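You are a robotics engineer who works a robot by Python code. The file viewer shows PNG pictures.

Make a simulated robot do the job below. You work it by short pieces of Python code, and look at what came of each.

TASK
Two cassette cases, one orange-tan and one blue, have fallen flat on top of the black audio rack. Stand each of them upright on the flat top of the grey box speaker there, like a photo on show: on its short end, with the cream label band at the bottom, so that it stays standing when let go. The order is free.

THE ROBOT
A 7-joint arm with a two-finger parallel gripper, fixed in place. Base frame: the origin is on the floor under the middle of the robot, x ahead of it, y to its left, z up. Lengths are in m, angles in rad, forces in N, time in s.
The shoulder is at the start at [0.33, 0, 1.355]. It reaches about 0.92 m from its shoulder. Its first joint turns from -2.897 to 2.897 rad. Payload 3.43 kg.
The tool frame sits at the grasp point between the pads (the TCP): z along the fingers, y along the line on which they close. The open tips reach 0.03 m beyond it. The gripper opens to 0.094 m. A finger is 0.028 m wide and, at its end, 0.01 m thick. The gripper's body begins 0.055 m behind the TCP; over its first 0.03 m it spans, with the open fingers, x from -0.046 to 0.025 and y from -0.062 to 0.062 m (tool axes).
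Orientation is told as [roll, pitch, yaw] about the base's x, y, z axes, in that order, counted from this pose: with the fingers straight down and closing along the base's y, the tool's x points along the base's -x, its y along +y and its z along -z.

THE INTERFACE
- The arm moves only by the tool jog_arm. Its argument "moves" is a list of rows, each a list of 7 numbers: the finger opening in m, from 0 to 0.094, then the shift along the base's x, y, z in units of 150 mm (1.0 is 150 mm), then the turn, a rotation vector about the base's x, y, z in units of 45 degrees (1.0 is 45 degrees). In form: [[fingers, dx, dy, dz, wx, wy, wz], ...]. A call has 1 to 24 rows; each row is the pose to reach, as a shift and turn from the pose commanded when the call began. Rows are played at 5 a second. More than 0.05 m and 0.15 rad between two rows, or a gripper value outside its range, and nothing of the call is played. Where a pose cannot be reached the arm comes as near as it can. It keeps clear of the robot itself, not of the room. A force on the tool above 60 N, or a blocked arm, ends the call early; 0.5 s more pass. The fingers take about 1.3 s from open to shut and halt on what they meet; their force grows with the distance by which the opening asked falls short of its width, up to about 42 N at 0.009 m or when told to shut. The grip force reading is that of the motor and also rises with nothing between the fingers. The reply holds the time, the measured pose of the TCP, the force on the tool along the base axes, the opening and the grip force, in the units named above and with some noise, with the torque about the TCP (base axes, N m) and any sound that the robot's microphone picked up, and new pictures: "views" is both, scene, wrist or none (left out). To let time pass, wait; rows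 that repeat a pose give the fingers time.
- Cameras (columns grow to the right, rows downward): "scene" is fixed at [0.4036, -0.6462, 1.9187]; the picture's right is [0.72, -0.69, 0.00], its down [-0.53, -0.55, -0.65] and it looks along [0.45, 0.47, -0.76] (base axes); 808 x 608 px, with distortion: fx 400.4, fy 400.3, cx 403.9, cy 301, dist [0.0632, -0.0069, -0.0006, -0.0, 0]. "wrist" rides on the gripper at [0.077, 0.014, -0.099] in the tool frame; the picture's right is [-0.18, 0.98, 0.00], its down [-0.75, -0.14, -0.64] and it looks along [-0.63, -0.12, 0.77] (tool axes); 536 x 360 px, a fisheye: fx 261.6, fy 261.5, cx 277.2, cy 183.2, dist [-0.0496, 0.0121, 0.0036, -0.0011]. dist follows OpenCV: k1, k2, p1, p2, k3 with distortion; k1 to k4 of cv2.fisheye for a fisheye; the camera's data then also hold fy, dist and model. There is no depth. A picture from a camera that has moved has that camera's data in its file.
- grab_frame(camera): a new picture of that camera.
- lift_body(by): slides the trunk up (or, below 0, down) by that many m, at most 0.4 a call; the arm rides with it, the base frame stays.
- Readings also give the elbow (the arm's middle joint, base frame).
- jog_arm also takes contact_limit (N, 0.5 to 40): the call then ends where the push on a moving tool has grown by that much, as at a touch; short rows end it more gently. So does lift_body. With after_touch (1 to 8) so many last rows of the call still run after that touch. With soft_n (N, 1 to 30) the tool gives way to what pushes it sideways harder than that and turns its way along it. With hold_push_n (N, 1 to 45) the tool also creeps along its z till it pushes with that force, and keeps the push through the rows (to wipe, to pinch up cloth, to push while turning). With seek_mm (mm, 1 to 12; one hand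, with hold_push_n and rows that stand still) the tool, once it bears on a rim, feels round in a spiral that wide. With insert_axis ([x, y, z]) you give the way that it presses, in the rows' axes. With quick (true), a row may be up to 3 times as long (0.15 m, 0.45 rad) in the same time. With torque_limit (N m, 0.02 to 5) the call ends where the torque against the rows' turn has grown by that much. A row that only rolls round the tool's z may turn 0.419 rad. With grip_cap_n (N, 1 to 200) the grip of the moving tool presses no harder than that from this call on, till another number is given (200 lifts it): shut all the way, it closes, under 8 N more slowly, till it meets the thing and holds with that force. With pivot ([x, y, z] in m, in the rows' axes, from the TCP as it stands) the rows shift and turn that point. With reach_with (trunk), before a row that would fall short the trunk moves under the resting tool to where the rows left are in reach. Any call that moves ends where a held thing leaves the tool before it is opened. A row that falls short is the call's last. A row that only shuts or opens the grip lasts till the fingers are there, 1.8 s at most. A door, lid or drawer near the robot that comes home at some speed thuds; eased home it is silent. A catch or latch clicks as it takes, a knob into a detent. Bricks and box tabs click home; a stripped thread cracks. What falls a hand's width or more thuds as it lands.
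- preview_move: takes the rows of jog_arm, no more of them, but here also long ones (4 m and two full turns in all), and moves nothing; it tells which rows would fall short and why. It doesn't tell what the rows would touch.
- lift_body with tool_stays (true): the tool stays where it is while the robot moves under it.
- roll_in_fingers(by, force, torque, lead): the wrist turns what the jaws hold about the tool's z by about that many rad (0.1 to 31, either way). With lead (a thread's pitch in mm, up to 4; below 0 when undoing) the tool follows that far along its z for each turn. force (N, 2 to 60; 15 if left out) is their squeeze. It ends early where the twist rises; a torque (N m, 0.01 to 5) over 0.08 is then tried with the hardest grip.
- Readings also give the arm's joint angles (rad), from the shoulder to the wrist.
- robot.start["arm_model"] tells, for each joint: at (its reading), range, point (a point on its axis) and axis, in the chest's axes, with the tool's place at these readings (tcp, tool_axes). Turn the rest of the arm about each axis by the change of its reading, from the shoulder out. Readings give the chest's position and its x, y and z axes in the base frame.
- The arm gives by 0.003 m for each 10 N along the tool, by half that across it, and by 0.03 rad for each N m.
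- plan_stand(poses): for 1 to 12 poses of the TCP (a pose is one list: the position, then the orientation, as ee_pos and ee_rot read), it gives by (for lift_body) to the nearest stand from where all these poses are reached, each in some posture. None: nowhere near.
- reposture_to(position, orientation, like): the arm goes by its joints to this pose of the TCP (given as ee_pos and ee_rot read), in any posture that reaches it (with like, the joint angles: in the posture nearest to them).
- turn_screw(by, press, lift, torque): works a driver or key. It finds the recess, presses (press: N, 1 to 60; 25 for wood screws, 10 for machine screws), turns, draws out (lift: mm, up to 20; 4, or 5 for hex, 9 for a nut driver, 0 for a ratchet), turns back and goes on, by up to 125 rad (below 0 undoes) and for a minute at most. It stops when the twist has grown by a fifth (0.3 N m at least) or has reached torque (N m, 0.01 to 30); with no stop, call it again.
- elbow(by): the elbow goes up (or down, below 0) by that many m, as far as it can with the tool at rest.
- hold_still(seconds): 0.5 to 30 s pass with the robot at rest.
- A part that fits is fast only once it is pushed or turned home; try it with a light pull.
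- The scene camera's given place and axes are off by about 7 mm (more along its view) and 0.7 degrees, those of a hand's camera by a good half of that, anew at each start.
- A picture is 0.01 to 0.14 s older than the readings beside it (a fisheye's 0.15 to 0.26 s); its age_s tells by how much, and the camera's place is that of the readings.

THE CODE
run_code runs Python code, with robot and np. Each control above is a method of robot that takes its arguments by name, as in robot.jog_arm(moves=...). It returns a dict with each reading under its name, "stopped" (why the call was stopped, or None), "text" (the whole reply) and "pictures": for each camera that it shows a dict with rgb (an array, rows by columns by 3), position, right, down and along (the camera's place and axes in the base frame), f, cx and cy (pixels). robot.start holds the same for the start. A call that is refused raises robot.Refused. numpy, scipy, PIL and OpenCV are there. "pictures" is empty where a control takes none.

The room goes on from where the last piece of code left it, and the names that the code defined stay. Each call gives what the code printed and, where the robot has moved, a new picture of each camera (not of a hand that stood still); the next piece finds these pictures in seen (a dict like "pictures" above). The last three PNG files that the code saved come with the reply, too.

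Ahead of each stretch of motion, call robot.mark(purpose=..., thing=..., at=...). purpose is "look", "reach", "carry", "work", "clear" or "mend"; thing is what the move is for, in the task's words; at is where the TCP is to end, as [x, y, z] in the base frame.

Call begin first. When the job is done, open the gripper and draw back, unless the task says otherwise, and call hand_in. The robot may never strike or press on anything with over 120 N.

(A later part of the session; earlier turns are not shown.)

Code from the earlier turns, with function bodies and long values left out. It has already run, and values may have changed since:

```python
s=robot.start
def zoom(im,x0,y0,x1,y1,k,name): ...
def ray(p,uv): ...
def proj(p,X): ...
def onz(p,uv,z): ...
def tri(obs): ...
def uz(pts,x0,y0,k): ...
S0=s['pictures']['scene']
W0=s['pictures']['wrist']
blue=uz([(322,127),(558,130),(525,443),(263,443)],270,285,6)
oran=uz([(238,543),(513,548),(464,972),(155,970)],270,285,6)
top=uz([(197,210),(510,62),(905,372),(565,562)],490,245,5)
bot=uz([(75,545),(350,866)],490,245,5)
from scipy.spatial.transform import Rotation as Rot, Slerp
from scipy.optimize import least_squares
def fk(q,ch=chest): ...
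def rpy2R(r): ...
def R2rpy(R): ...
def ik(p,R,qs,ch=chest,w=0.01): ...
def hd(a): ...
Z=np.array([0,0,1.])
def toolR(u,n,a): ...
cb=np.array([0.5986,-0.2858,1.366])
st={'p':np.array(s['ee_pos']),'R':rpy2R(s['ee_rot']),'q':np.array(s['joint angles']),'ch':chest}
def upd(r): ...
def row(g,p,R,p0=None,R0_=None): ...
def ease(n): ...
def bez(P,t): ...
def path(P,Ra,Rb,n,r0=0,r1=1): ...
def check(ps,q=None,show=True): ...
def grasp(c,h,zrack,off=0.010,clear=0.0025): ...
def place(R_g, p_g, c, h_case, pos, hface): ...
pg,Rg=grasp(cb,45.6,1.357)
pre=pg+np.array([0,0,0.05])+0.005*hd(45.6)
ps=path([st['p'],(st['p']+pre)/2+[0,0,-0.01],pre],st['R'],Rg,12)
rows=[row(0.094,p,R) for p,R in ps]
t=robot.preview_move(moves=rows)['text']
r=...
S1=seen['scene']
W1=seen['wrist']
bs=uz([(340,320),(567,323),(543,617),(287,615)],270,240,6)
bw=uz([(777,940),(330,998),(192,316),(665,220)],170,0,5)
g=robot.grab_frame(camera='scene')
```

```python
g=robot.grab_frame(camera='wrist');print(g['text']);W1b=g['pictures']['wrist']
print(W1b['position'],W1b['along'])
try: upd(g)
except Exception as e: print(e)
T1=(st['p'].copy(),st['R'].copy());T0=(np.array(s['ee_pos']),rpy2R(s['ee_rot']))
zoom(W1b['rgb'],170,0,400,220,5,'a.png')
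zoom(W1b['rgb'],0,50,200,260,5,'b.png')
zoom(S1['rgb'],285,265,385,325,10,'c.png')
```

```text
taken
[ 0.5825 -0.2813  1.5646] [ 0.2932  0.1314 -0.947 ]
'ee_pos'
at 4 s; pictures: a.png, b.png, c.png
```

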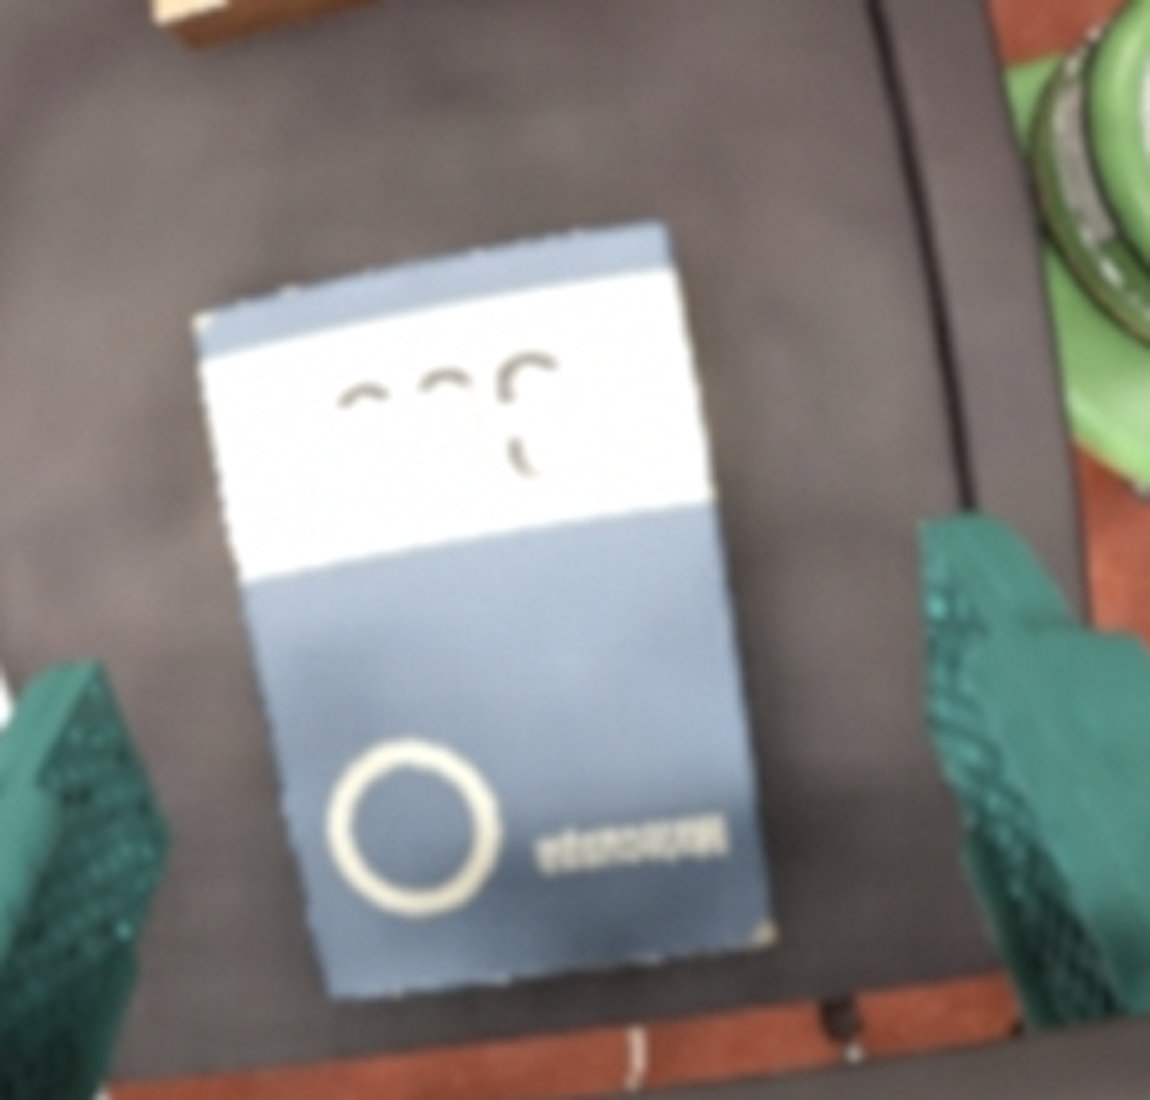

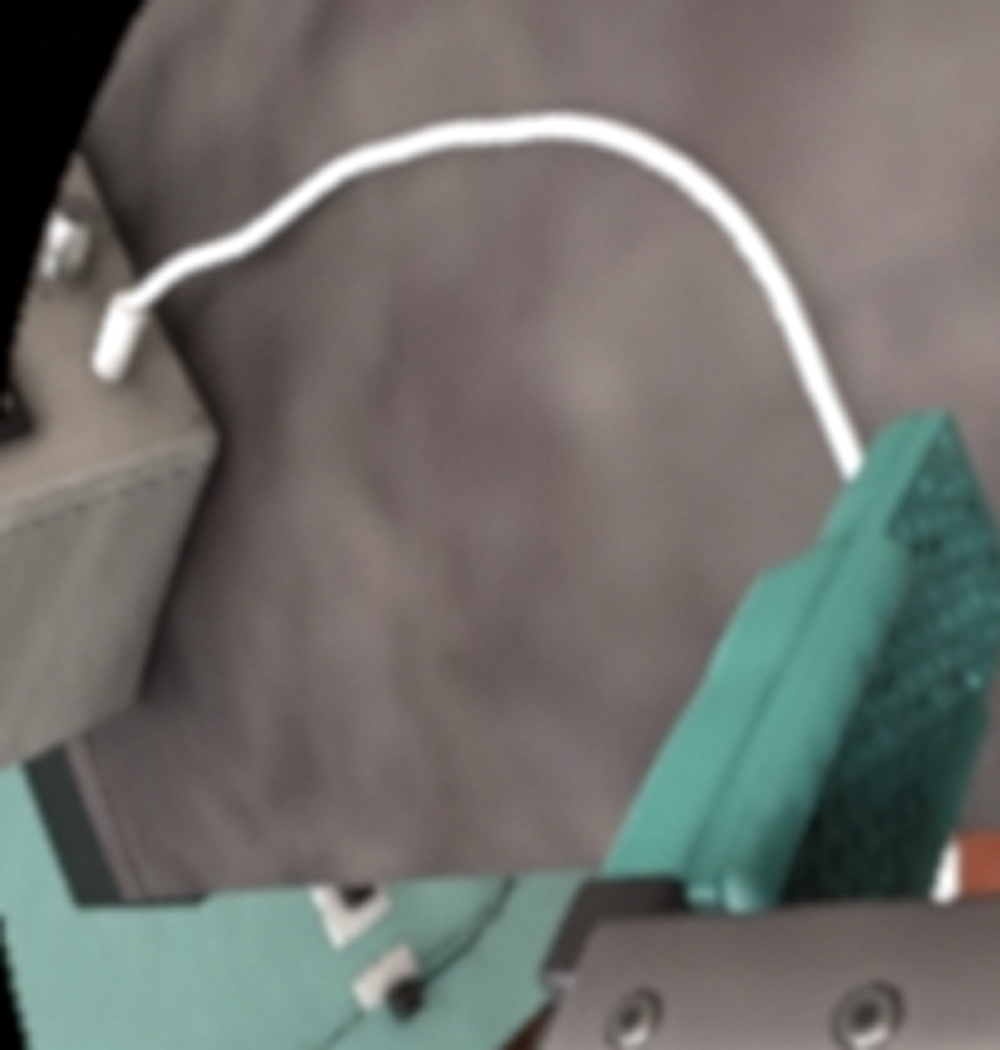

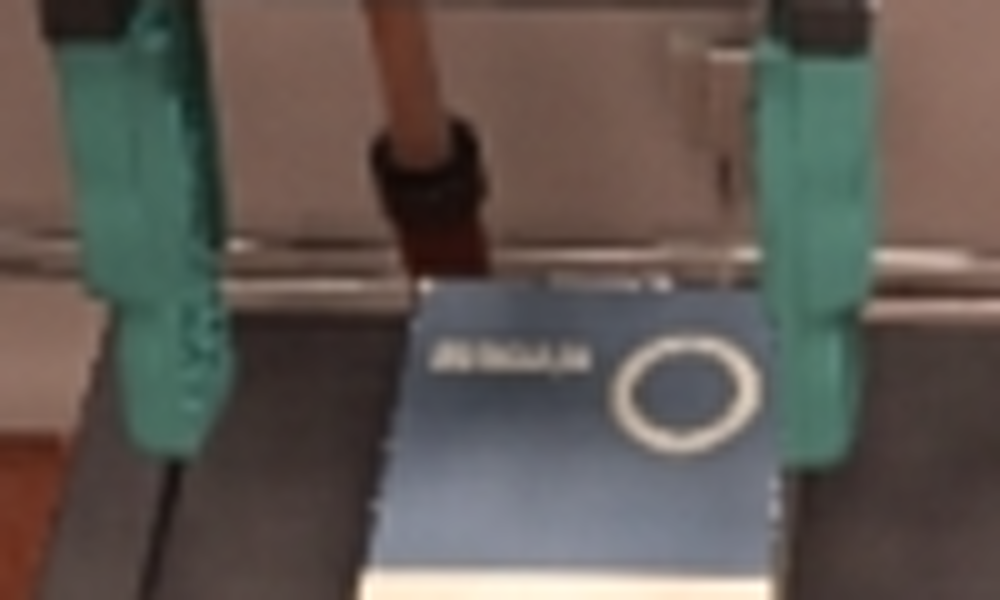

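```python
def corr(p,x,T=None):
    # x: 3 shift + 3 rot, in the camera's own axes
    C=np.stack([p['right'],p['down'],p['along']],1)
    U,_,V=np.linalg.svd(C);C=U@V
    C2=C@Rot.from_rotvec(x[3:]).as_matrix()
    o=dict(p);o['position']=p['position']+C@x[:3];o['right'],o['down'],o['along']=C2.T
    return o
def rect(c,z,h,w,l):
    u=np.array([np.cos(h),np.sin(h),0]);r=np.cross(u,Z);c=np.array([c[0],c[1],z])
    return np.array([c+u*l/2-r*w/2,c+u*l/2+r*w/2,c-u*l/2+r*w/2,c-u*l/2-r*w/2])
def tp(T,v): return T[0]+np.array(v)@T[1].T
def spk(x):
    c=np.array([x[0],x[1],0]);f=np.array([np.cos(x[2]),np.sin(x[2]),0]);l=np.cross(Z,-f)
    return np.array([c+f*x[3]/2+l*x[4]/2,c-f*x[3]/2+l*x[4]/2,c-f*x[3]/2-l*x[4]/2,c+f*x[3]/2-l*x[4]/2])
extra=[]
def res(x,verbose=False):
    cs,cw=x[:6],x[6:12];z,w,l,th=x[12:16];b0=x[16:19];b1=x[19:22];o=x[22:25];sx=x[25:30];zs=x[30];tz=x[31];plug=x[32:35];scr=x[35:39]
    s0=corr(S0,cs);w0=corr(W0,cw);w1=corr(W1,cw)
    B0=rect(b0,z,b0[2],w,l);B1=rect(b1,z,b1[2],w,l);O=rect(o,z,o[2],w,l);K=spk(sx);Kt=K+Z*zs;Kb=K+Z*(z-th)
    out=[]
    def add(n,p,X,uv,sg):
        e=(proj(p,X)-np.array(uv).reshape(-1,2));out.append((e/sg).ravel())
        if verbose: print(n,e.round(1).ravel())
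    add('b0s',s0,B0,blue,0.5);add('b1s',s0,B1[[0,2,3]],bs[[0,2,3]],0.5);add('os',s0,O,oran,0.5)
    add('b0w',w0,B0[:2],uz([(262,152),(235,368)],0,20,4),0.8)
    add('b0wb',w0,B0[0]-Z*th,uz([(292,137)],0,20,4),1.2)
    add('b1w',w1,B1,bw,0.6)
    add('ow',w1,[O[1],O[1]-Z*th],uz([(157,22),(190,52)],170,0,5),0.8)
    add('osb',s0,O[2:]-Z*th,uz([(464,1003),(163,1002)],270,285,6),0.8)
    add('kt',s0,Kt,top,1.2);add('kb',s0,Kb[[0,3]],bot,1.2)
    add('kw0',w0,[Kb[0],Kb[1],Kt[1]],uz([(128,708),(228,860),(100,1122)],0,20,4),1.5)
    add('kw1',w1,[Kb[0],Kb[1]],uz([(217,432),(140,697)],0,50,5),1.5)
    add('plug',s0,plug,uz((150,585),490,245,5),0.8);add('plug',w0,plug,uz((68,732),0,20,4),0.8);add('plug',w1,plug,uz((107,370),0,50,5),0.8)
    add('fw',w1,tp(T1,[(0.014,-0.047,tz),(-0.014,-0.047,tz),(0.014,0.047,tz),(-0.014,0.047,tz)]),uz([(100,660),(170,835),(920,520),(928,715)],170,0,5),1.0)
    add('fs1',s0,tp(T1,[(0.014,0.047,tz),(-0.014,0.047,tz),(0.014,-0.047,tz),(0.014,-0.057,tz),(0.014,0.057,tz)]),uz([(197,462),(235,360),(783,470),(845,467),(135,457)],285,265,10),0.8)
    add('fs0',s0,tp(T0,[(0.014,-0.057,tz),(-0.014,-0.057,tz),(-0.014,0.047,tz)]),uz([(415,787),(502,745),(280,583)],250,100,7),0.8)
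    SC=tp(T1,[(scr[0],scr[1],scr[3]),(scr[0],scr[2],scr[3]),(scr[0],-scr[2],scr[3]),(scr[0],-scr[1],scr[3])])
    add('scs',s0,SC,uz([(190,110),(265,112),(440,121),(512,123)],270,240,6),0.7)
    add('scw',w1,SC,uz([(817,453),(679,477),(347,506),(253,507)],0,0,2),1.0)
    for f in extra: f(x,add,s0,cw,dict(O=O,Kt=Kt,Kb=Kb,z=z,th=th,w=w,l=l,tz=tz))
    out.append(np.r_[cs[:3]/[0.005,0.005,0.009],cs[3:]/0.01,cw[:3]/[0.003,0.003,0.005],cw[3:]/0.006,(w-0.07)/0.002,(l-0.109)/0.003,(th-0.017)/0.001,(tz-0.03)/0.001,(scr[0]-0.022)/0.005])
    return np.concatenate(out)
x0=np.r_[np.zeros(12),1.374,0.07,0.109,0.017,0.6,-0.286,0.79,0.61,-0.28,0.79,0.5,-0.384,0.79,0.812,-0.575,np.radians(166),0.113,0.125,1.522,0.03,0.77,-0.52,1.38,0.022,0.035,0.02,-0.06]
def fit(x0,v=True):
    f=least_squares(res,x0,loss='soft_l1',x_scale=0.01);x=f.x
    if v: res(x,True)
    sd=np.sqrt(np.diag(np.linalg.inv(f.jac.T@f.jac)))
    for n,a,b in (('scene',0,6),('wrist',6,12),('z,w,l,th',12,16),('b0',16,19),('b1',19,22),('or',22,25),('spk',25,31),('tz',31,32),('scr',35,39)): print(n,x[a:b],'+-',sd[a:b])
    return x
X=fit(x0)
```

```text
b0s [ 0.  -0.2  0.1 -0.1  0.1 -0.  -0.  -0.5]
b1s [-0.4  4.7 -0.8  6.2 -1.1  5.9]
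os [ 0.5  0.3 -0.1  0.3 -0.2  0.3 -0.  -0.2]
b0w [-1.  -0.2 -1.8 -0.3]
b0wb [ 0.4 -0.7]
b1w [-0.1  0.8 -0.1  1.2 -0.5  0.1 -0.  -0. ]
ow [ 0.4 -0.   0.2 -0.3]
osb [ 0.9 -0.7  0.8 -1.4]
kt [ 0.5 -0.1  0.2  0.6 -0.2 -0.   0.4 -0.3]
kb [ 0.   1.1 -0.4  0.5]
kw0 [ 0.5 -1.5  0.4 -0.7  0.6 -0.3]
kw1 [ 2.3  0.8 -0.1  0.6]
plug [ 0.2 -0.9]
plug [0.4 0.2]
plug [ 0.2 -1. ]
fw [ 0.8 -1.7  2.2  0.4 -1.1 -2.  -0.8  1.2]
fs1 [ 0.3 -0.6  0.3  1.5 -0.2 -0.7 -0.2 -0.3  0.3 -0.2]
fs0 [ 0.1 -0.  -0.1 -0.3  0.5 -0.5]
scs [ 0.1  0.4 -0.3  0.3 -0.1 -0.8 -0.1 -0.9]
scw [ 0.2 -0.9 -0.2 -0.5 -0.1  0.5  0.5  0.8]
scene [ 0.0022  0.0005 -0.0139 -0.0022  0.0051 -0.0011] +- [0.0027 0.003  0.0032 0.0043 0.0042 0.0031]
wrist [ 0.0032  0.0046  0.0027 -0.0065 -0.0044  0.0017] +- [0.0005 0.0012 0.0014 0.0059 0.0035 0.0031]
z,w,l,th [1.378  0.0699 0.1083 0.0156] +- [0.0017 0.0005 0.0008 0.0012]
b0 [ 0.5977 -0.2937  0.7913] +- [0.0008 0.001  0.0073]
b1 [ 0.6122 -0.2817  0.789 ] +- [0.0006 0.0007 0.0049]
or [ 0.4985 -0.3927  0.7836] +- [0.0009 0.001  0.0073]
spk [ 0.8101 -0.5859  2.8899  0.1124  0.1251  1.5308] +- [0.0018 0.002  0.0097 0.0018 0.0015 0.0023]
tz [0.0295] +- [0.0011]
scr [ 0.023   0.0397  0.0218 -0.064 ] +- [0.0014 0.0006 0.0004 0.0014]
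at 4 s; pictures: none, as the robot has not moved
```

```python
r=upd(robot.hold_still(seconds=1.0));print(r['text'])
S2=robot.grab_frame(camera='scene')['pictures']['scene'];W2=robot.grab_frame(camera='wrist')['pictures']['wrist']
T2=(st['p'].copy(),st['R'].copy())
zoom(S2['rgb'],270,240,400,400,6,'a.png')
zoom(W2['rgb'],170,0,400,220,5,'b.png')
```

```text
time_s: 5.0
ee_pos: [0.6177, -0.2657, 1.4424]
ee_rot: [0.003, 0.385, 0.794]
contact_force: [-0.4, -0.9, 0.4]
mean force: [0.28, -0.16, -0.03]
moment: [0.02, -0.03, 0.0]
finger_gap: 0.0941
finger_force: 0.1
joint angles: [1.614, 2.028, -1.171, 2.133, 2.101, -2.011, -0.178]
elbow: [0.3505, -0.3292, 1.5877]
trunk travel left (down, up): [-0.605, 0.005]
chest position: [0.3295, 0.0002, 1.4103]
chest axes: [[1.0, 0.0, -0.0001], [0.0, 1.0, 0.0001], [0.0001, -0.0001, 1.0]]
at 5 s; pictures: scene, wrist, a.png, b.png
```

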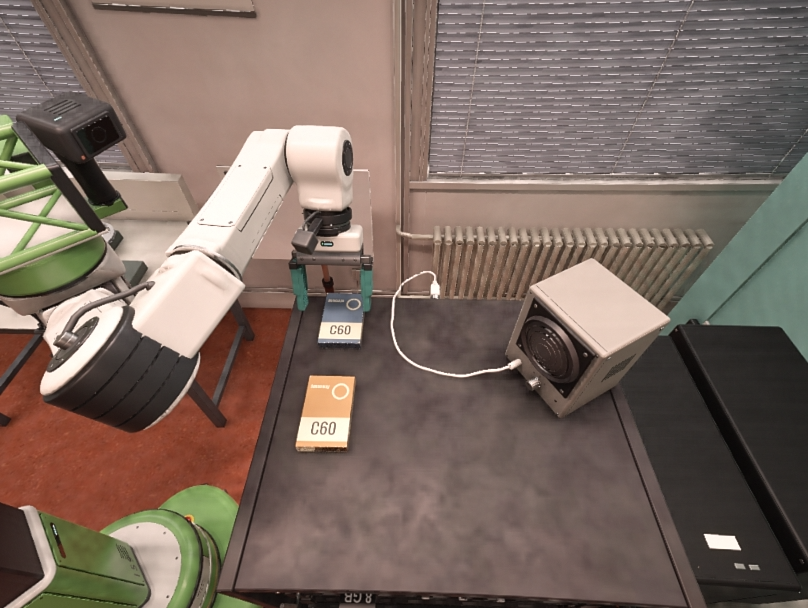

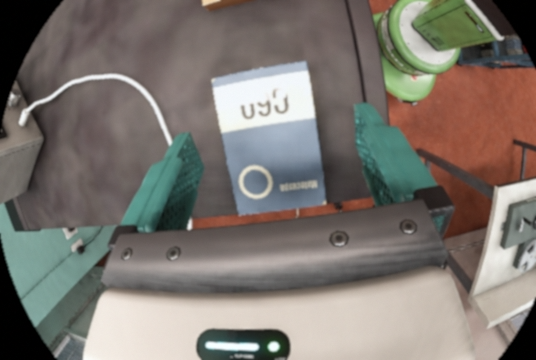

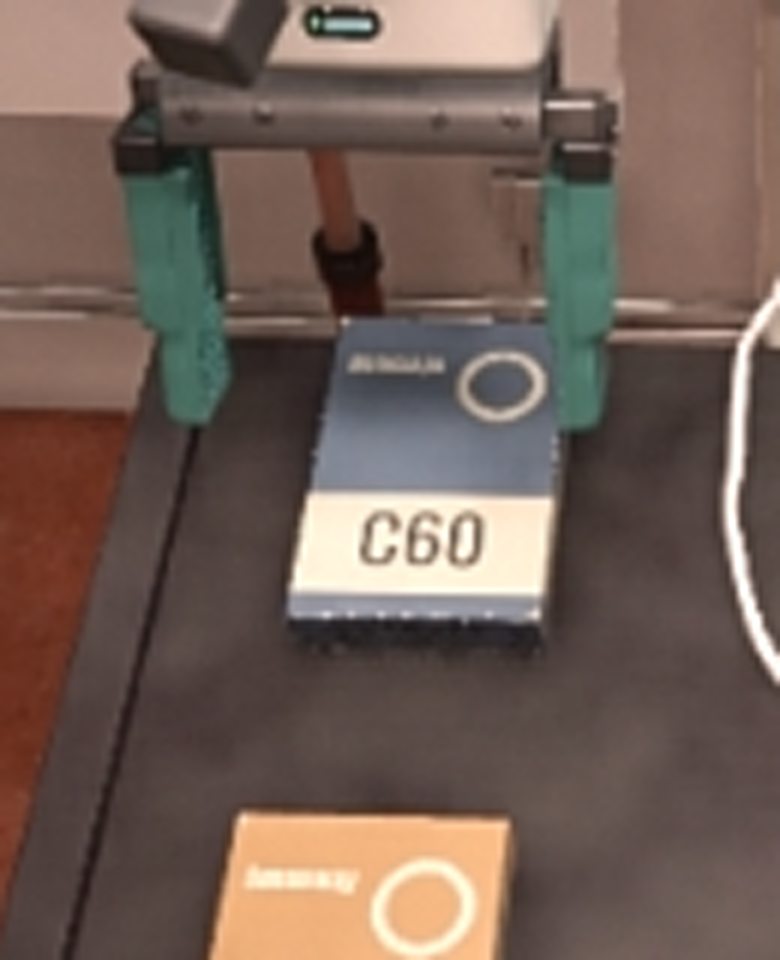

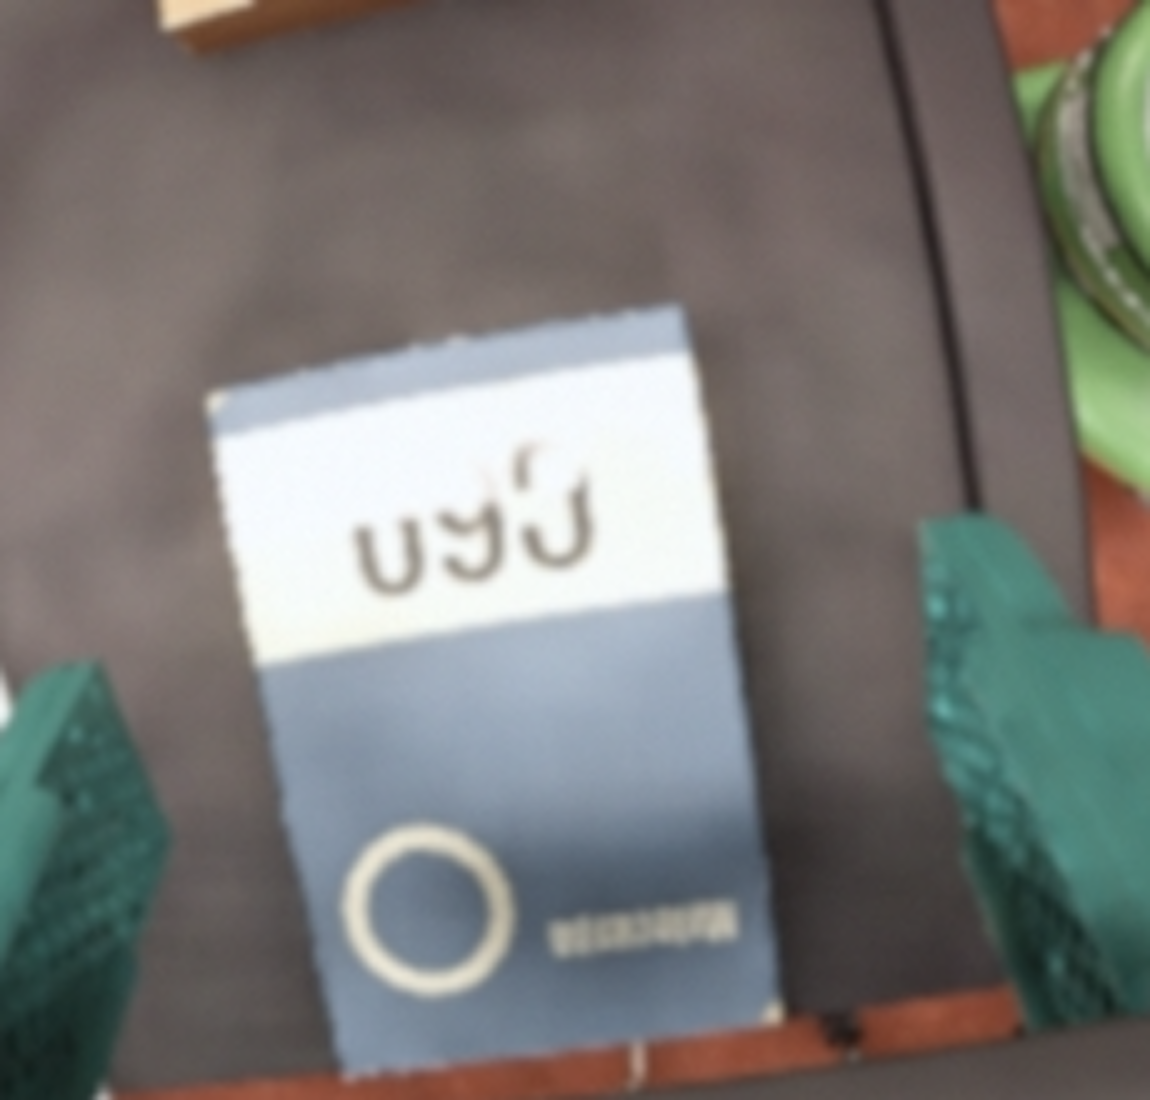

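```python
def res(x,verbose=False):
    cs,cw=x[:6],x[6:12];z,w,l,th=x[12:16];b0=x[16:19];b1=x[19:22];o=x[22:25];sx=x[25:30];zs=x[30];tz=x[31];plug=x[32:35];scr=x[35:39]
    s0=corr(S0,cs);w0=corr(W0,cw);w1=corr(W1,cw);w2=corr(W2,cw)
    B0=rect(b0,z,b0[2],w,l);B1=rect(b1,z,b1[2],w,l);O=rect(o,z,o[2],w,l);K=spk(sx);Kt=K+Z*zs;Kb=K+Z*(z-th)
    out=[]
    def add(n,p,X,uv,sg):
        e=(proj(p,X)-np.array(uv).reshape(-1,2));out.append((e/sg).ravel())
        if verbose: print(n,e.round(1).ravel())
    add('b0s',s0,B0,blue,0.5);add('b1s',s0,B1[[0,2,3]],bs[[0,2,3]],0.5);add('os',s0,O,oran,0.5)
    add('b0w',w0,B0[:2],uz([(262,152),(235,368)],0,20,4),0.8)
    add('b0wb',w0,B0[0]-Z*th,uz([(292,137)],0,20,4),1.2)
    add('b1w',w2,B1,uz([(785,1019),(343,1080),(205,393),(682,303)],170,0,5),0.6)
    add('ow',w2,[O[1],O[1]-Z*th],uz([(162,30),(196,58)],170,0,5),0.8)
    add('osb',s0,O[2:]-Z*th,uz([(464,1003),(163,1002)],270,285,6),0.8)
    add('kt',s0,Kt,top,1.2);add('kb',s0,Kb[[0,3]],bot,1.2)
    add('kw0',w0,[Kb[0],Kb[1],Kt[1]],uz([(128,708),(228,860),(100,1122)],0,20,4),1.5)
    add('kw1',w1,[Kb[0],Kb[1]],uz([(217,432),(140,697)],0,50,5),2)
    add('plug',s0,plug,uz((150,585),490,245,5),0.8);add('plug',w0,plug,uz((68,732),0,20,4),0.8);add('plug',w1,plug,uz((107,370),0,50,5),1.5)
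    add('fw',w1,tp(T1,[(0.014,-0.047,tz),(-0.014,-0.047,tz),(0.014,0.047,tz),(-0.014,0.047,tz)]),uz([(100,660),(170,835),(920,520),(928,715)],170,0,5),1.0)
    add('fs1',s0,tp(T1,[(0.014,0.047,tz),(-0.014,0.047,tz),(0.014,-0.047,tz),(0.014,-0.057,tz),(0.014,0.057,tz)]),uz([(197,462),(235,360),(783,470),(845,467),(135,457)],285,265,10),0.8)
    add('fs0',s0,tp(T0,[(0.014,-0.057,tz),(-0.014,-0.057,tz),(-0.014,0.047,tz)]),uz([(415,787),(502,745),(280,583)],250,100,7),0.8)
    SC=tp(T1,[(scr[0],scr[1],scr[3]),(scr[0],scr[2],scr[3]),(scr[0],-scr[2],scr[3]),(scr[0],-scr[1],scr[3])])
    add('scs',s0,SC,uz([(190,110),(265,112),(440,121),(512,123)],270,240,6),0.7)
    add('scw',w1,SC,uz([(817,453),(679,477),(347,506),(253,507)],0,0,2),1.0)
    for f in extra: f(x,add,s0,cw,dict(O=O,Kt=Kt,Kb=Kb,z=z,th=th,w=w,l=l,tz=tz,out=out))
    out.append(np.r_[cs[:3]/[0.005,0.005,0.009],cs[3:]/0.01,cw[:3]/[0.003,0.003,0.005],cw[3:]/0.006,(w-0.07)/0.002,(l-0.109)/0.003,(th-0.017)/0.001,(tz-0.03)/0.001,(scr[0]-0.022)/0.005])
    return np.concatenate(out)
X=fit(X)
```

```text
b0s [-0.1 -0.1  0.1 -0.1  0.2  0.1 -0.1 -0.4]
b1s [ 0.3 -0.1 -0.3  0.5 -0.2  0.2]
os [ 0.2  0.3 -0.3  0.1 -0.2  0.3 -0.2 -0. ]
b0w [-0.5 -0.2 -1.6 -0.1]
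b0wb [ 1.2 -0.7]
b1w [-0.   0.9  0.4 -0.3 -0.4  0.3 -0.  -0.2]
ow [ 0.2 -0.1 -0.1  0.2]
osb [ 1.  -0.6  0.7 -1.1]
kt [ 0.3 -0.2  0.1  0.6 -0.2 -0.   0.4 -0.3]
kb [-0.1  0.9 -0.3  0.4]
kw0 [ 0.4 -1.4  0.1 -0.1  0.2 -0.2]
kw1 [ 2.4  1.7 -0.4  1.5]
plug [ 0.3 -0.5]
plug [ 0.  -0.2]
plug [ 0.5 -1.1]
fw [ 0.4 -1.2  1.6  1.1 -0.8 -1.1 -0.7  2.3]
fs1 [ 0.1 -0.4  0.1  1.7 -0.2 -0.5 -0.3 -0.1  0.1  0. ]
fs0 [-0.1  0.1 -0.3 -0.1  0.2 -0.3]
scs [ 0.2  0.7 -0.2  0.6 -0.1 -0.5 -0.1 -0.6]
scw [ 0.2 -0.5 -0.1 -0.3 -0.1  0.4  0.3  0.6]
scene [ 0.0007  0.0019 -0.0127  0.0004  0.0074 -0.0012] +- [0.0026 0.0028 0.003  0.004  0.004  0.0029]
wrist [ 0.0031  0.0048  0.0034 -0.0004 -0.0023 -0.0017] +- [0.0005 0.001  0.0012 0.0045 0.0032 0.0027]
z,w,l,th [1.3776 0.07   0.1086 0.0159] +- [0.0015 0.0005 0.0007 0.0011]
b0 [ 0.5983 -0.2933  0.7918] +- [0.0007 0.0008 0.0072]
b1 [ 0.6206 -0.273   0.7888] +- [0.0006 0.0006 0.0046]
or [ 0.499  -0.392   0.7856] +- [0.0009 0.0009 0.0066]
spk [ 0.8112 -0.5852  2.8887  0.113   0.1255  1.5292] +- [0.0019 0.0019 0.0098 0.0019 0.0015 0.0022]
tz [0.0297] +- [0.001]
scr [ 0.0226  0.0396  0.0218 -0.0634] +- [0.0011 0.0006 0.0004 0.0013]
at 5 s; pictures: none, as the robot has not moved
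```

```python
zr=1.361
cB=np.array([X[19],X[20],zr+0.0083]);hB=np.degrees(X[21])
pg,Rg=grasp(cB,hB,zr,off=0.010,clear=0.003)
robot.mark(purpose='reach',thing='blue cassette case',at=list(pg))
ps=path([st['p'],pg+[0,0,0.035],pg+[0,0,0.02],pg],st['R'],Rg,7,0,0.6)
rows=[row(0.094,p,R) for p,R in ps]
t=robot.preview_move(moves=rows)['text'];print(t)
if t.startswith('every'):
    r=upd(robot.jog_arm(moves=rows));print(r['text']);print(pg,R2rpy(Rg))
```

```text
every row is in reach
time_s: 6.8
ee_pos: [0.6344, -0.2577, 1.3988]
ee_rot: [0.003, 0.385, 0.794]
contact_force: [-0.9, -0.7, -0.1]
moment: [0.02, -0.02, 0.01]
finger_gap: 0.0941
finger_force: 0.2
joint angles: [1.553, 1.97, -1.264, 2.175, 2.028, -1.962, -0.117]
elbow: [0.372, -0.3375, 1.5643]
joints allow a turn about the tool's z of: [0.524, -2.793]
trunk travel left (down, up): [-0.605, 0.005]
chest position: [0.3295, 0.0002, 1.4103]
chest axes: [[1.0, 0.0, -0.0001], [0.0, 1.0, 0.0001], [0.0001, -0.0001, 1.0]]
[ 0.6356 -0.2579  1.3971] [0.     0.384  0.7888]
at 7 s; pictures: scene, wrist
```

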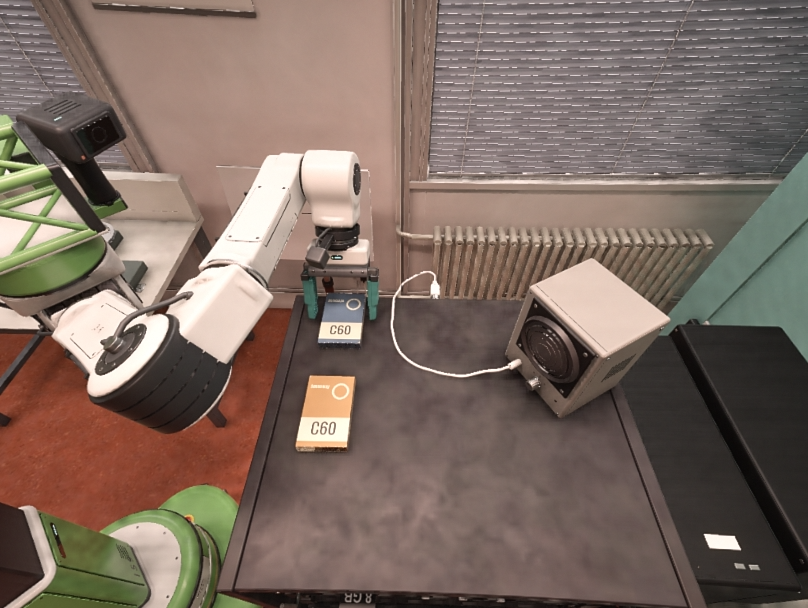

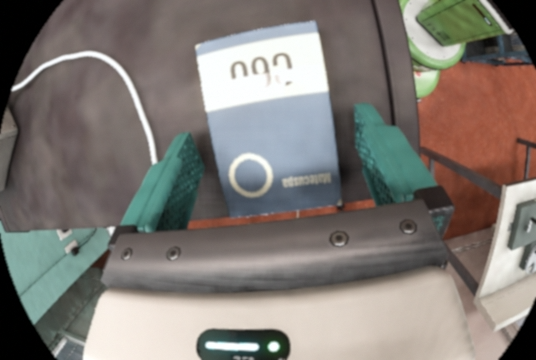

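```python
W3=seen['wrist']
def fitcase(p,uv,z,idx=(0,1,2,3)):
    P=onz(corr(p,X[6:12]),uv,z);u=(P[0]+P[1]-P[2]-P[3])
    print(P.mean(0),np.linalg.norm(P-np.roll(P,-1,0),axis=1),np.degrees(np.arctan2(u[1],u[0])))
fitcase(W3,[(342,204),(231,216),(195,44),(315,20)],X[12])
robot.mark(purpose='reach',thing='blue cassette case',at=list(pg))
r=upd(robot.jog_arm(moves=[[0.08,0.003,-0.003,-0.0015/0.15,0,0,0],[0.0,0.003,-0.003,-0.0015/0.15,0,0,0]],grip_cap_n=25,views='both'));print(r['text'])
zoom(r['pictures']['wrist']['rgb'],160,0,390,230,5,'a.png')
```

```text
[ 0.6197 -0.2715  1.3776] [0.067  0.105  0.0677 0.1061] 45.504748886655314
time_s: 8.6
ee_pos: [0.6334, -0.2597, 1.3964]
ee_rot: [-0.004, 0.385, 0.792]
contact_force: [-0.9, -0.6, -0.5]
moment: [-0.07, 0.02, -0.03]
finger_gap: 0.0693
finger_force: 24.4
joint angles: [1.553, 1.965, -1.267, 2.176, 2.018, -1.96, -0.115]
elbow: [0.3708, -0.3353, 1.5645]
joints allow a turn about the tool's z of: [0.698, -2.793]
trunk travel left (down, up): [-0.605, 0.005]
chest position: [0.3295, 0.0002, 1.4103]
chest axes: [[1.0, 0.0, -0.0001], [0.0, 1.0, 0.0001], [0.0001, -0.0001, 1.0]]
at 9 s; pictures: scene, wrist, a.png
```

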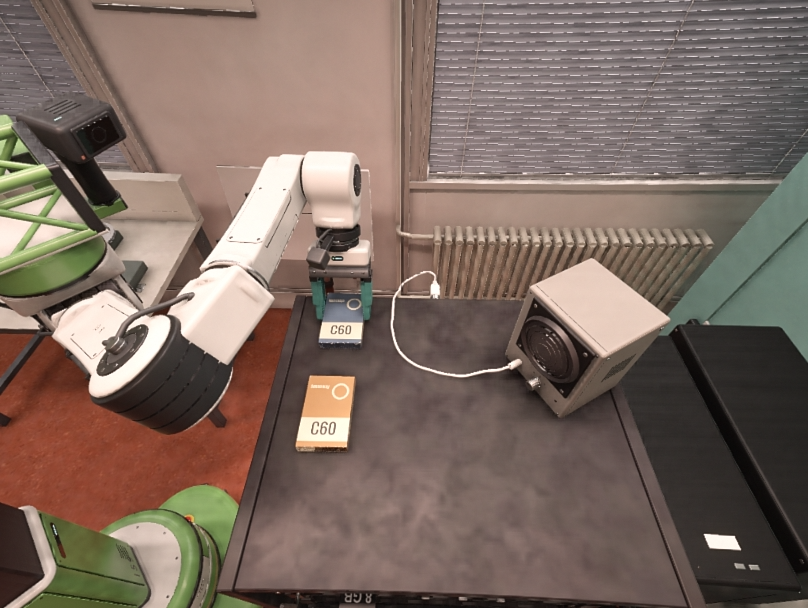

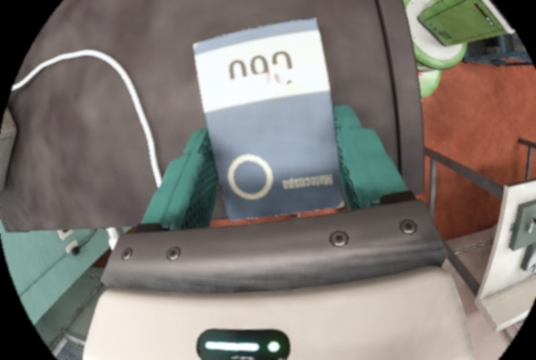

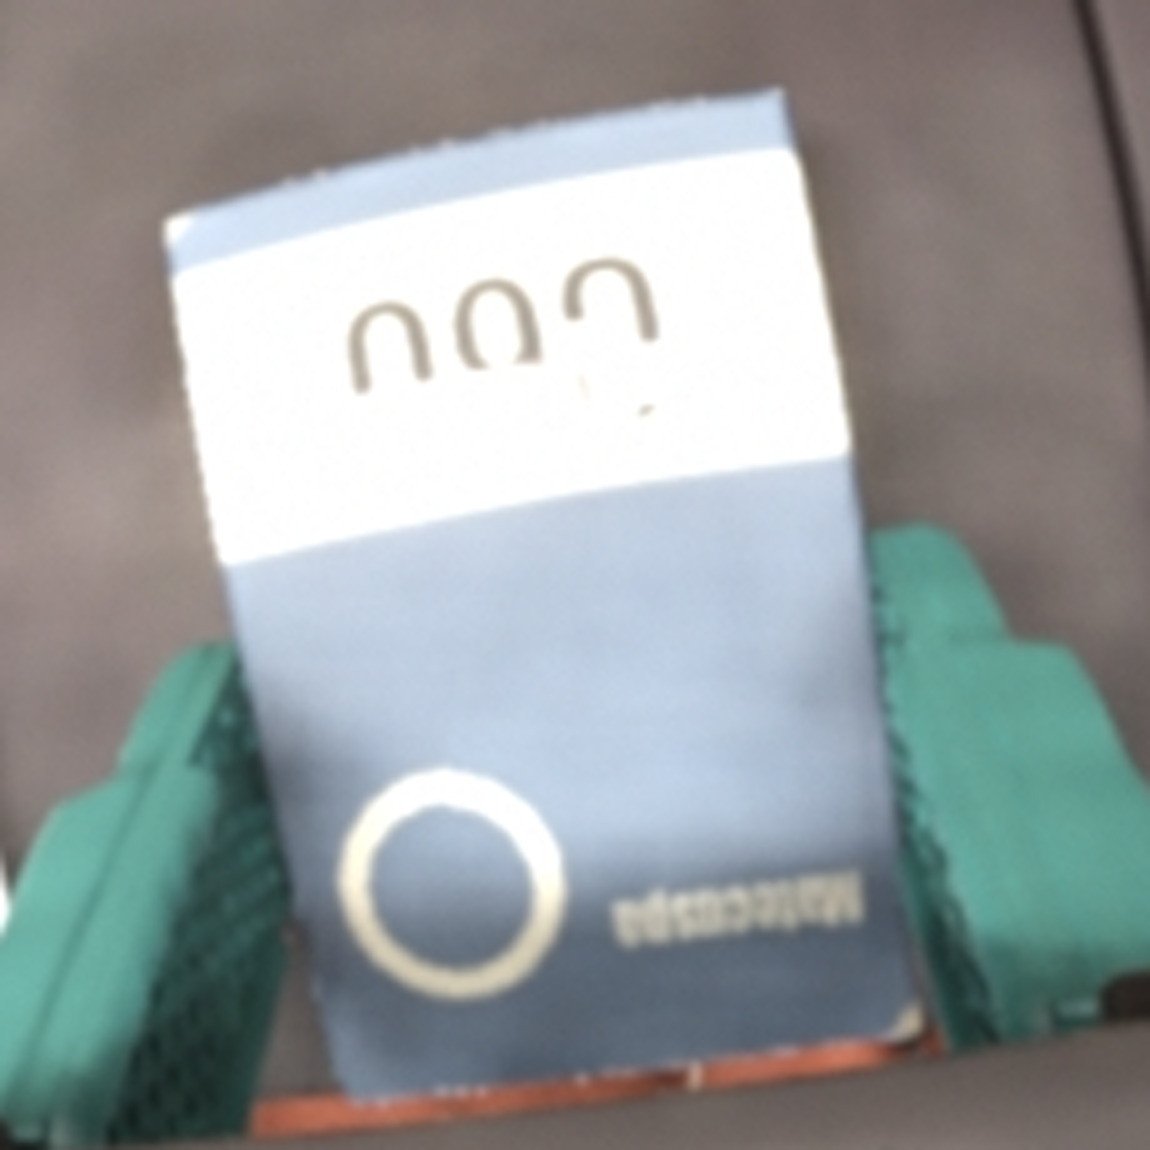

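```python
W4=r['pictures']['wrist'];T4=(st['p'].copy(),st['R'].copy())
L,Wd,TH=0.109,0.07,0.0165
# case frame: x right, y up (long), z face normal
face=np.array([(-Wd/2,L/2,TH/2),(Wd/2,L/2,TH/2),(Wd/2,-L/2,TH/2),(-Wd/2,-L/2,TH/2)])
box=np.r_[face,face*[1,1,-1]]
def lying(c,h): u=hd(h);return np.array(c,float),np.stack([np.cross(u,Z),u,Z],1)
def standing(pos,h): n=hd(h);return np.array(pos)+Z*L/2,np.stack([np.cross(Z,n),Z,n],1)
def pnp(p,uv,c,C,pts=face):
    pc=corr(p,X[6:12])
    f=least_squares(lambda x:(proj(pc,c+x[:3]+pts@(Rot.from_rotvec(x[3:]).as_matrix()@C).T)-uv).ravel(),np.zeros(6),x_scale=0.01)
    print('pnp',f.x,f.fun.round(1));return c+f.x[:3],Rot.from_rotvec(f.x[3:]).as_matrix()@C
uvB=uz([(923,1035),(355,1104),(162,220),(785,88)],160,0,5)
c,C=lying(cB,hB)
pnp(W4,uvB,c,C);fitcase(W4,uvB,X[12]-0.002)
hc=T4[1].T@(c-T4[0]);hC=T4[1].T@C;print(hc,hC)
# the pads square the case to the closing axis
hC=np.stack([[0,-1,0],[-np.cos(0.385),0,-np.sin(0.385)],[np.sin(0.385),0,-np.cos(0.385)]],1).astype(float);hc[1]=0
print(hC)
sp=np.array([X[25],X[26],X[30]]);hF=np.degrees(X[27]);fr=hd(hF);lf=np.cross(Z,-fr)
def tool_for(c,C): R=C@hC.T;return c-R@hc,R
posB=sp-0.024*fr+0.013*lf
pp,Rp=tool_for(*standing(posB,hF));print(pp,R2rpy(Rp))
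def clearance(ps,held=True):
    for p,R in ps:
        pts=np.array([(0.077+a,0.014+b,-0.099+d) for a in(-0.02,0.025) for b in(-0.02,0.02) for d in(-0.025,0.015)]+[(a,b,0.03) for a in(-0.014,0.014) for b in (-0.057,0.057)])
        if held: pts=np.r_[pts,hc+box@hC.T]
        P=p+pts@R.T;d=P-sp
        e=np.stack([np.maximum(abs(d@fr)-0.0565,0),np.maximum(abs(d@lf)-0.063,0),np.maximum(d[:,2],0)],1)
        print('   rack %.3f spk %.3f'%(P[:,2].min()-zr,np.linalg.norm(e,axis=1).min()),end=';')
    print()
p0=st['p']
ps=path([p0,p0+[0,0,0.12],p0+[0.0,-0.17,0.2],pp+0.10*fr+[0,0,0.07],pp+[0,0,0.02]],st['R'],Rp,24,0.08,0.92)
check(ps);clearance(ps)
rows=[row(0.0,p,R) for p,R in ps]
print(robot.preview_move(moves=rows+[row(0,pp,Rp)])['text'])
```

```text
pnp [ 0.001   0.0003 -0.0016 -0.0103  0.026   0.0041] [ 0.1 -0.1 -0.2 -0.  -0.   0.2  0.1 -0.1]
[ 0.6215 -0.2729  1.3756] [0.0692 0.109  0.0707 0.1094] 45.64296739258114
[ 0.0069 -0.0001  0.032 ] [[ 0.003  -0.9268  0.3756]
 [-1.     -0.0047 -0.0037]
 [ 0.0052 -0.3755 -0.9268]]
[[ 0.     -0.9268  0.3756]
 [-1.      0.      0.    ]
 [ 0.     -0.3756 -0.9268]]
[ 0.8114 -0.5718  1.6021] [-0.     -1.1858 -0.2529]
[ 0.633 -0.26   1.405] [ 1.55  1.98 -1.25  2.16  2.03 -1.97 -0.12] 0.0 [ 0.37  -0.336  1.568] [0 0]
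[ 0.633 -0.261  1.416] [ 1.56  1.99 -1.23  2.14  2.05 -1.98 -0.14] 0.0 [ 0.369 -0.333  1.573] [0.011 0.   ]
[ 0.634 -0.265  1.43 ] [ 1.56  2.01 -1.22  2.12  2.06 -2.   -0.16] 0.0 [ 0.368 -0.33   1.579] [0.014 0.   ]
[ 0.634 -0.27   1.445] [ 1.59  2.01 -1.17  2.09  2.06 -2.   -0.16] 0.0 [ 0.359 -0.33   1.582] [0.016 0.057]
[ 0.634 -0.279  1.462] [ 1.62  2.01 -1.12  2.06  2.06 -1.98 -0.16] 0.0 [ 0.347 -0.33   1.582] [0.019 0.085]
[ 0.635 -0.29   1.479] [ 1.65  2.   -1.08  2.02  2.05 -1.96 -0.17] 0.0 [ 0.335 -0.331  1.582] [0.021 0.094]
[ 0.637 -0.305  1.498] [ 1.68  1.99 -1.03  1.97  2.03 -1.94 -0.17] 0.0 [ 0.324 -0.332  1.579] [0.024 0.101]
[ 0.64  -0.323  1.516] [ 1.71  1.98 -1.    1.91  2.01 -1.91 -0.18] 0.0 [ 0.315 -0.334  1.576] [0.026 0.107]
[ 0.644 -0.344  1.534] [ 1.72  1.96 -0.96  1.84  1.98 -1.88 -0.19] 0.0 [ 0.309 -0.335  1.573] [0.028 0.112]
[ 0.649 -0.366  1.552] [ 1.73  1.95 -0.94  1.77  1.95 -1.84 -0.2 ] 0.0 [ 0.306 -0.337  1.569] [0.029 0.116]
[ 0.656 -0.39   1.569] [ 1.73  1.94 -0.92  1.69  1.91 -1.79 -0.21] 0.0 [ 0.305 -0.339  1.565] [0.03  0.118]
[ 0.665 -0.415  1.584] [ 1.72  1.92 -0.91  1.61  1.87 -1.74 -0.22] 0.0 [ 0.308 -0.341  1.561] [0.03 0.12]
[ 0.675 -0.439  1.598] [ 1.7   1.91 -0.9   1.53  1.83 -1.68 -0.22] 0.0 [ 0.313 -0.343  1.556] [0.03 0.12]
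[ 0.687 -0.462  1.611] [ 1.68  1.9  -0.89  1.46  1.8  -1.61 -0.21] 0.0 [ 0.32  -0.345  1.552] [0.029 0.118]
[ 0.7   -0.484  1.62 ] [ 1.66  1.88 -0.88  1.39  1.76 -1.54 -0.2 ] 0.0 [ 0.329 -0.347  1.547] [0.027 0.116]
[ 0.714 -0.503  1.628] [ 1.63  1.87 -0.88  1.34  1.72 -1.46 -0.18] 0.0 [ 0.337 -0.349  1.541] [0.025 0.112]
[ 0.728 -0.52   1.633] [ 1.61  1.85 -0.88  1.3   1.68 -1.38 -0.15] 0.0 [ 0.346 -0.351  1.534] [0.023 0.107]
[ 0.743 -0.534  1.636] [ 1.58  1.82 -0.88  1.27  1.64 -1.3  -0.11] 0.0 [ 0.354 -0.353  1.526] [0.021 0.101]
[ 0.758 -0.546  1.637] [ 1.56  1.8  -0.88  1.26  1.59 -1.21 -0.06] 0.0 [ 0.362 -0.356  1.517] [0.019 0.094]
[ 0.772 -0.555  1.635] [ 1.54  1.77 -0.89  1.26  1.55 -1.13 -0.01] 0.0 [ 0.368 -0.358  1.507] [0.017 0.085]
[ 0.784 -0.562  1.633] [ 1.52  1.75 -0.9   1.25  1.51 -1.08  0.03] 0.0 [ 0.376 -0.359  1.5  ] [0.015 0.057]
[ 0.795 -0.567  1.629] [ 1.49  1.75 -0.91  1.2   1.5  -1.07  0.  ] 0.0 [ 0.388 -0.357  1.501] [0.013 0.   ]
[ 0.805 -0.57   1.625] [ 1.47  1.76 -0.92  1.17  1.5  -1.06 -0.01] 0.0 [ 0.397 -0.355  1.501] [0.01 0.  ]
[ 0.811 -0.572  1.622] [ 1.45  1.76 -0.92  1.14  1.5  -1.05 -0.02] 0.0 [ 0.403 -0.354  1.501] [0.008 0.   ]
   rack 0.008 spk 0.225;   rack 0.020 spk 0.223;   rack 0.033 spk 0.221;   rack 0.044 spk 0.216;   rack 0.055 spk 0.208;   rack 0.067 spk 0.198;   rack 0.079 spk 0.185;   rack 0.091 spk 0.167;   rack 0.104 spk 0.147;   rack 0.116 spk 0.125;   rack 0.129 spk 0.106;   rack 0.141 spk 0.093;   rack 0.153 spk 0.088;   rack 0.164 spk 0.086;   rack 0.173 spk 0.066;   rack 0.182 spk 0.048;   rack 0.189 spk 0.035;   rack 0.194 spk 0.026;   rack 0.197 spk 0.029;   rack 0.199 spk 0.031;   rack 0.199 spk 0.031;   rack 0.195 spk 0.027;   rack 0.192 spk 0.023;   rack 0.188 spk 0.020;
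Traceback (most recent call last):
  File "code16", line 36, in <module>
    print(robot.preview_move(moves=rows+[row(0,pp,Rp)])['text'])
          ~~~~~~~~~~~~~~~~~~^^^^^^^^^^^^^^^^^^^^^^^^^^^
Refused: the rows must be a list of 1 to 24 entries
at 9 s; pictures: none, as the robot has not moved
```

```python
t=robot.preview_move(moves=rows)['text'];print(t)
if t.startswith('every'):
    robot.mark(purpose='carry',thing='blue cassette case',at=list(pp))
    r=upd(robot.jog_arm(moves=rows,views='both'));print(r['text'])
    zoom(r['pictures']['wrist']['rgb'],100,0,440,240,4,'a.png')
    zoom(r['pictures']['scene']['rgb'],490,170,700,400,5,'b.png')
```

```text
every row is in reach
time_s: 13.7
ee_pos: [0.811, -0.5723, 1.6231]
ee_rot: [0.004, -1.185, -0.254]
contact_force: [-0.2, 0.0, -0.8]
moment: [0.0, 0.01, 0.0]
finger_gap: 0.0693
finger_force: 24.1
joint angles: [1.445, 1.754, -0.915, 1.138, 1.496, -1.054, -0.028]
elbow: [0.4046, -0.3557, 1.4992]
joints allow a turn about the tool's z of: [2.967, -2.967]
trunk travel left (down, up): [-0.605, 0.005]
chest position: [0.3304, 0.0005, 1.4081]
chest axes: [[1.0, 0.0, -0.0001], [0.0, 1.0, 0.0001], [0.0001, -0.0001, 1.0]]
at 14 s; pictures: scene, wrist, a.png, b.png
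```

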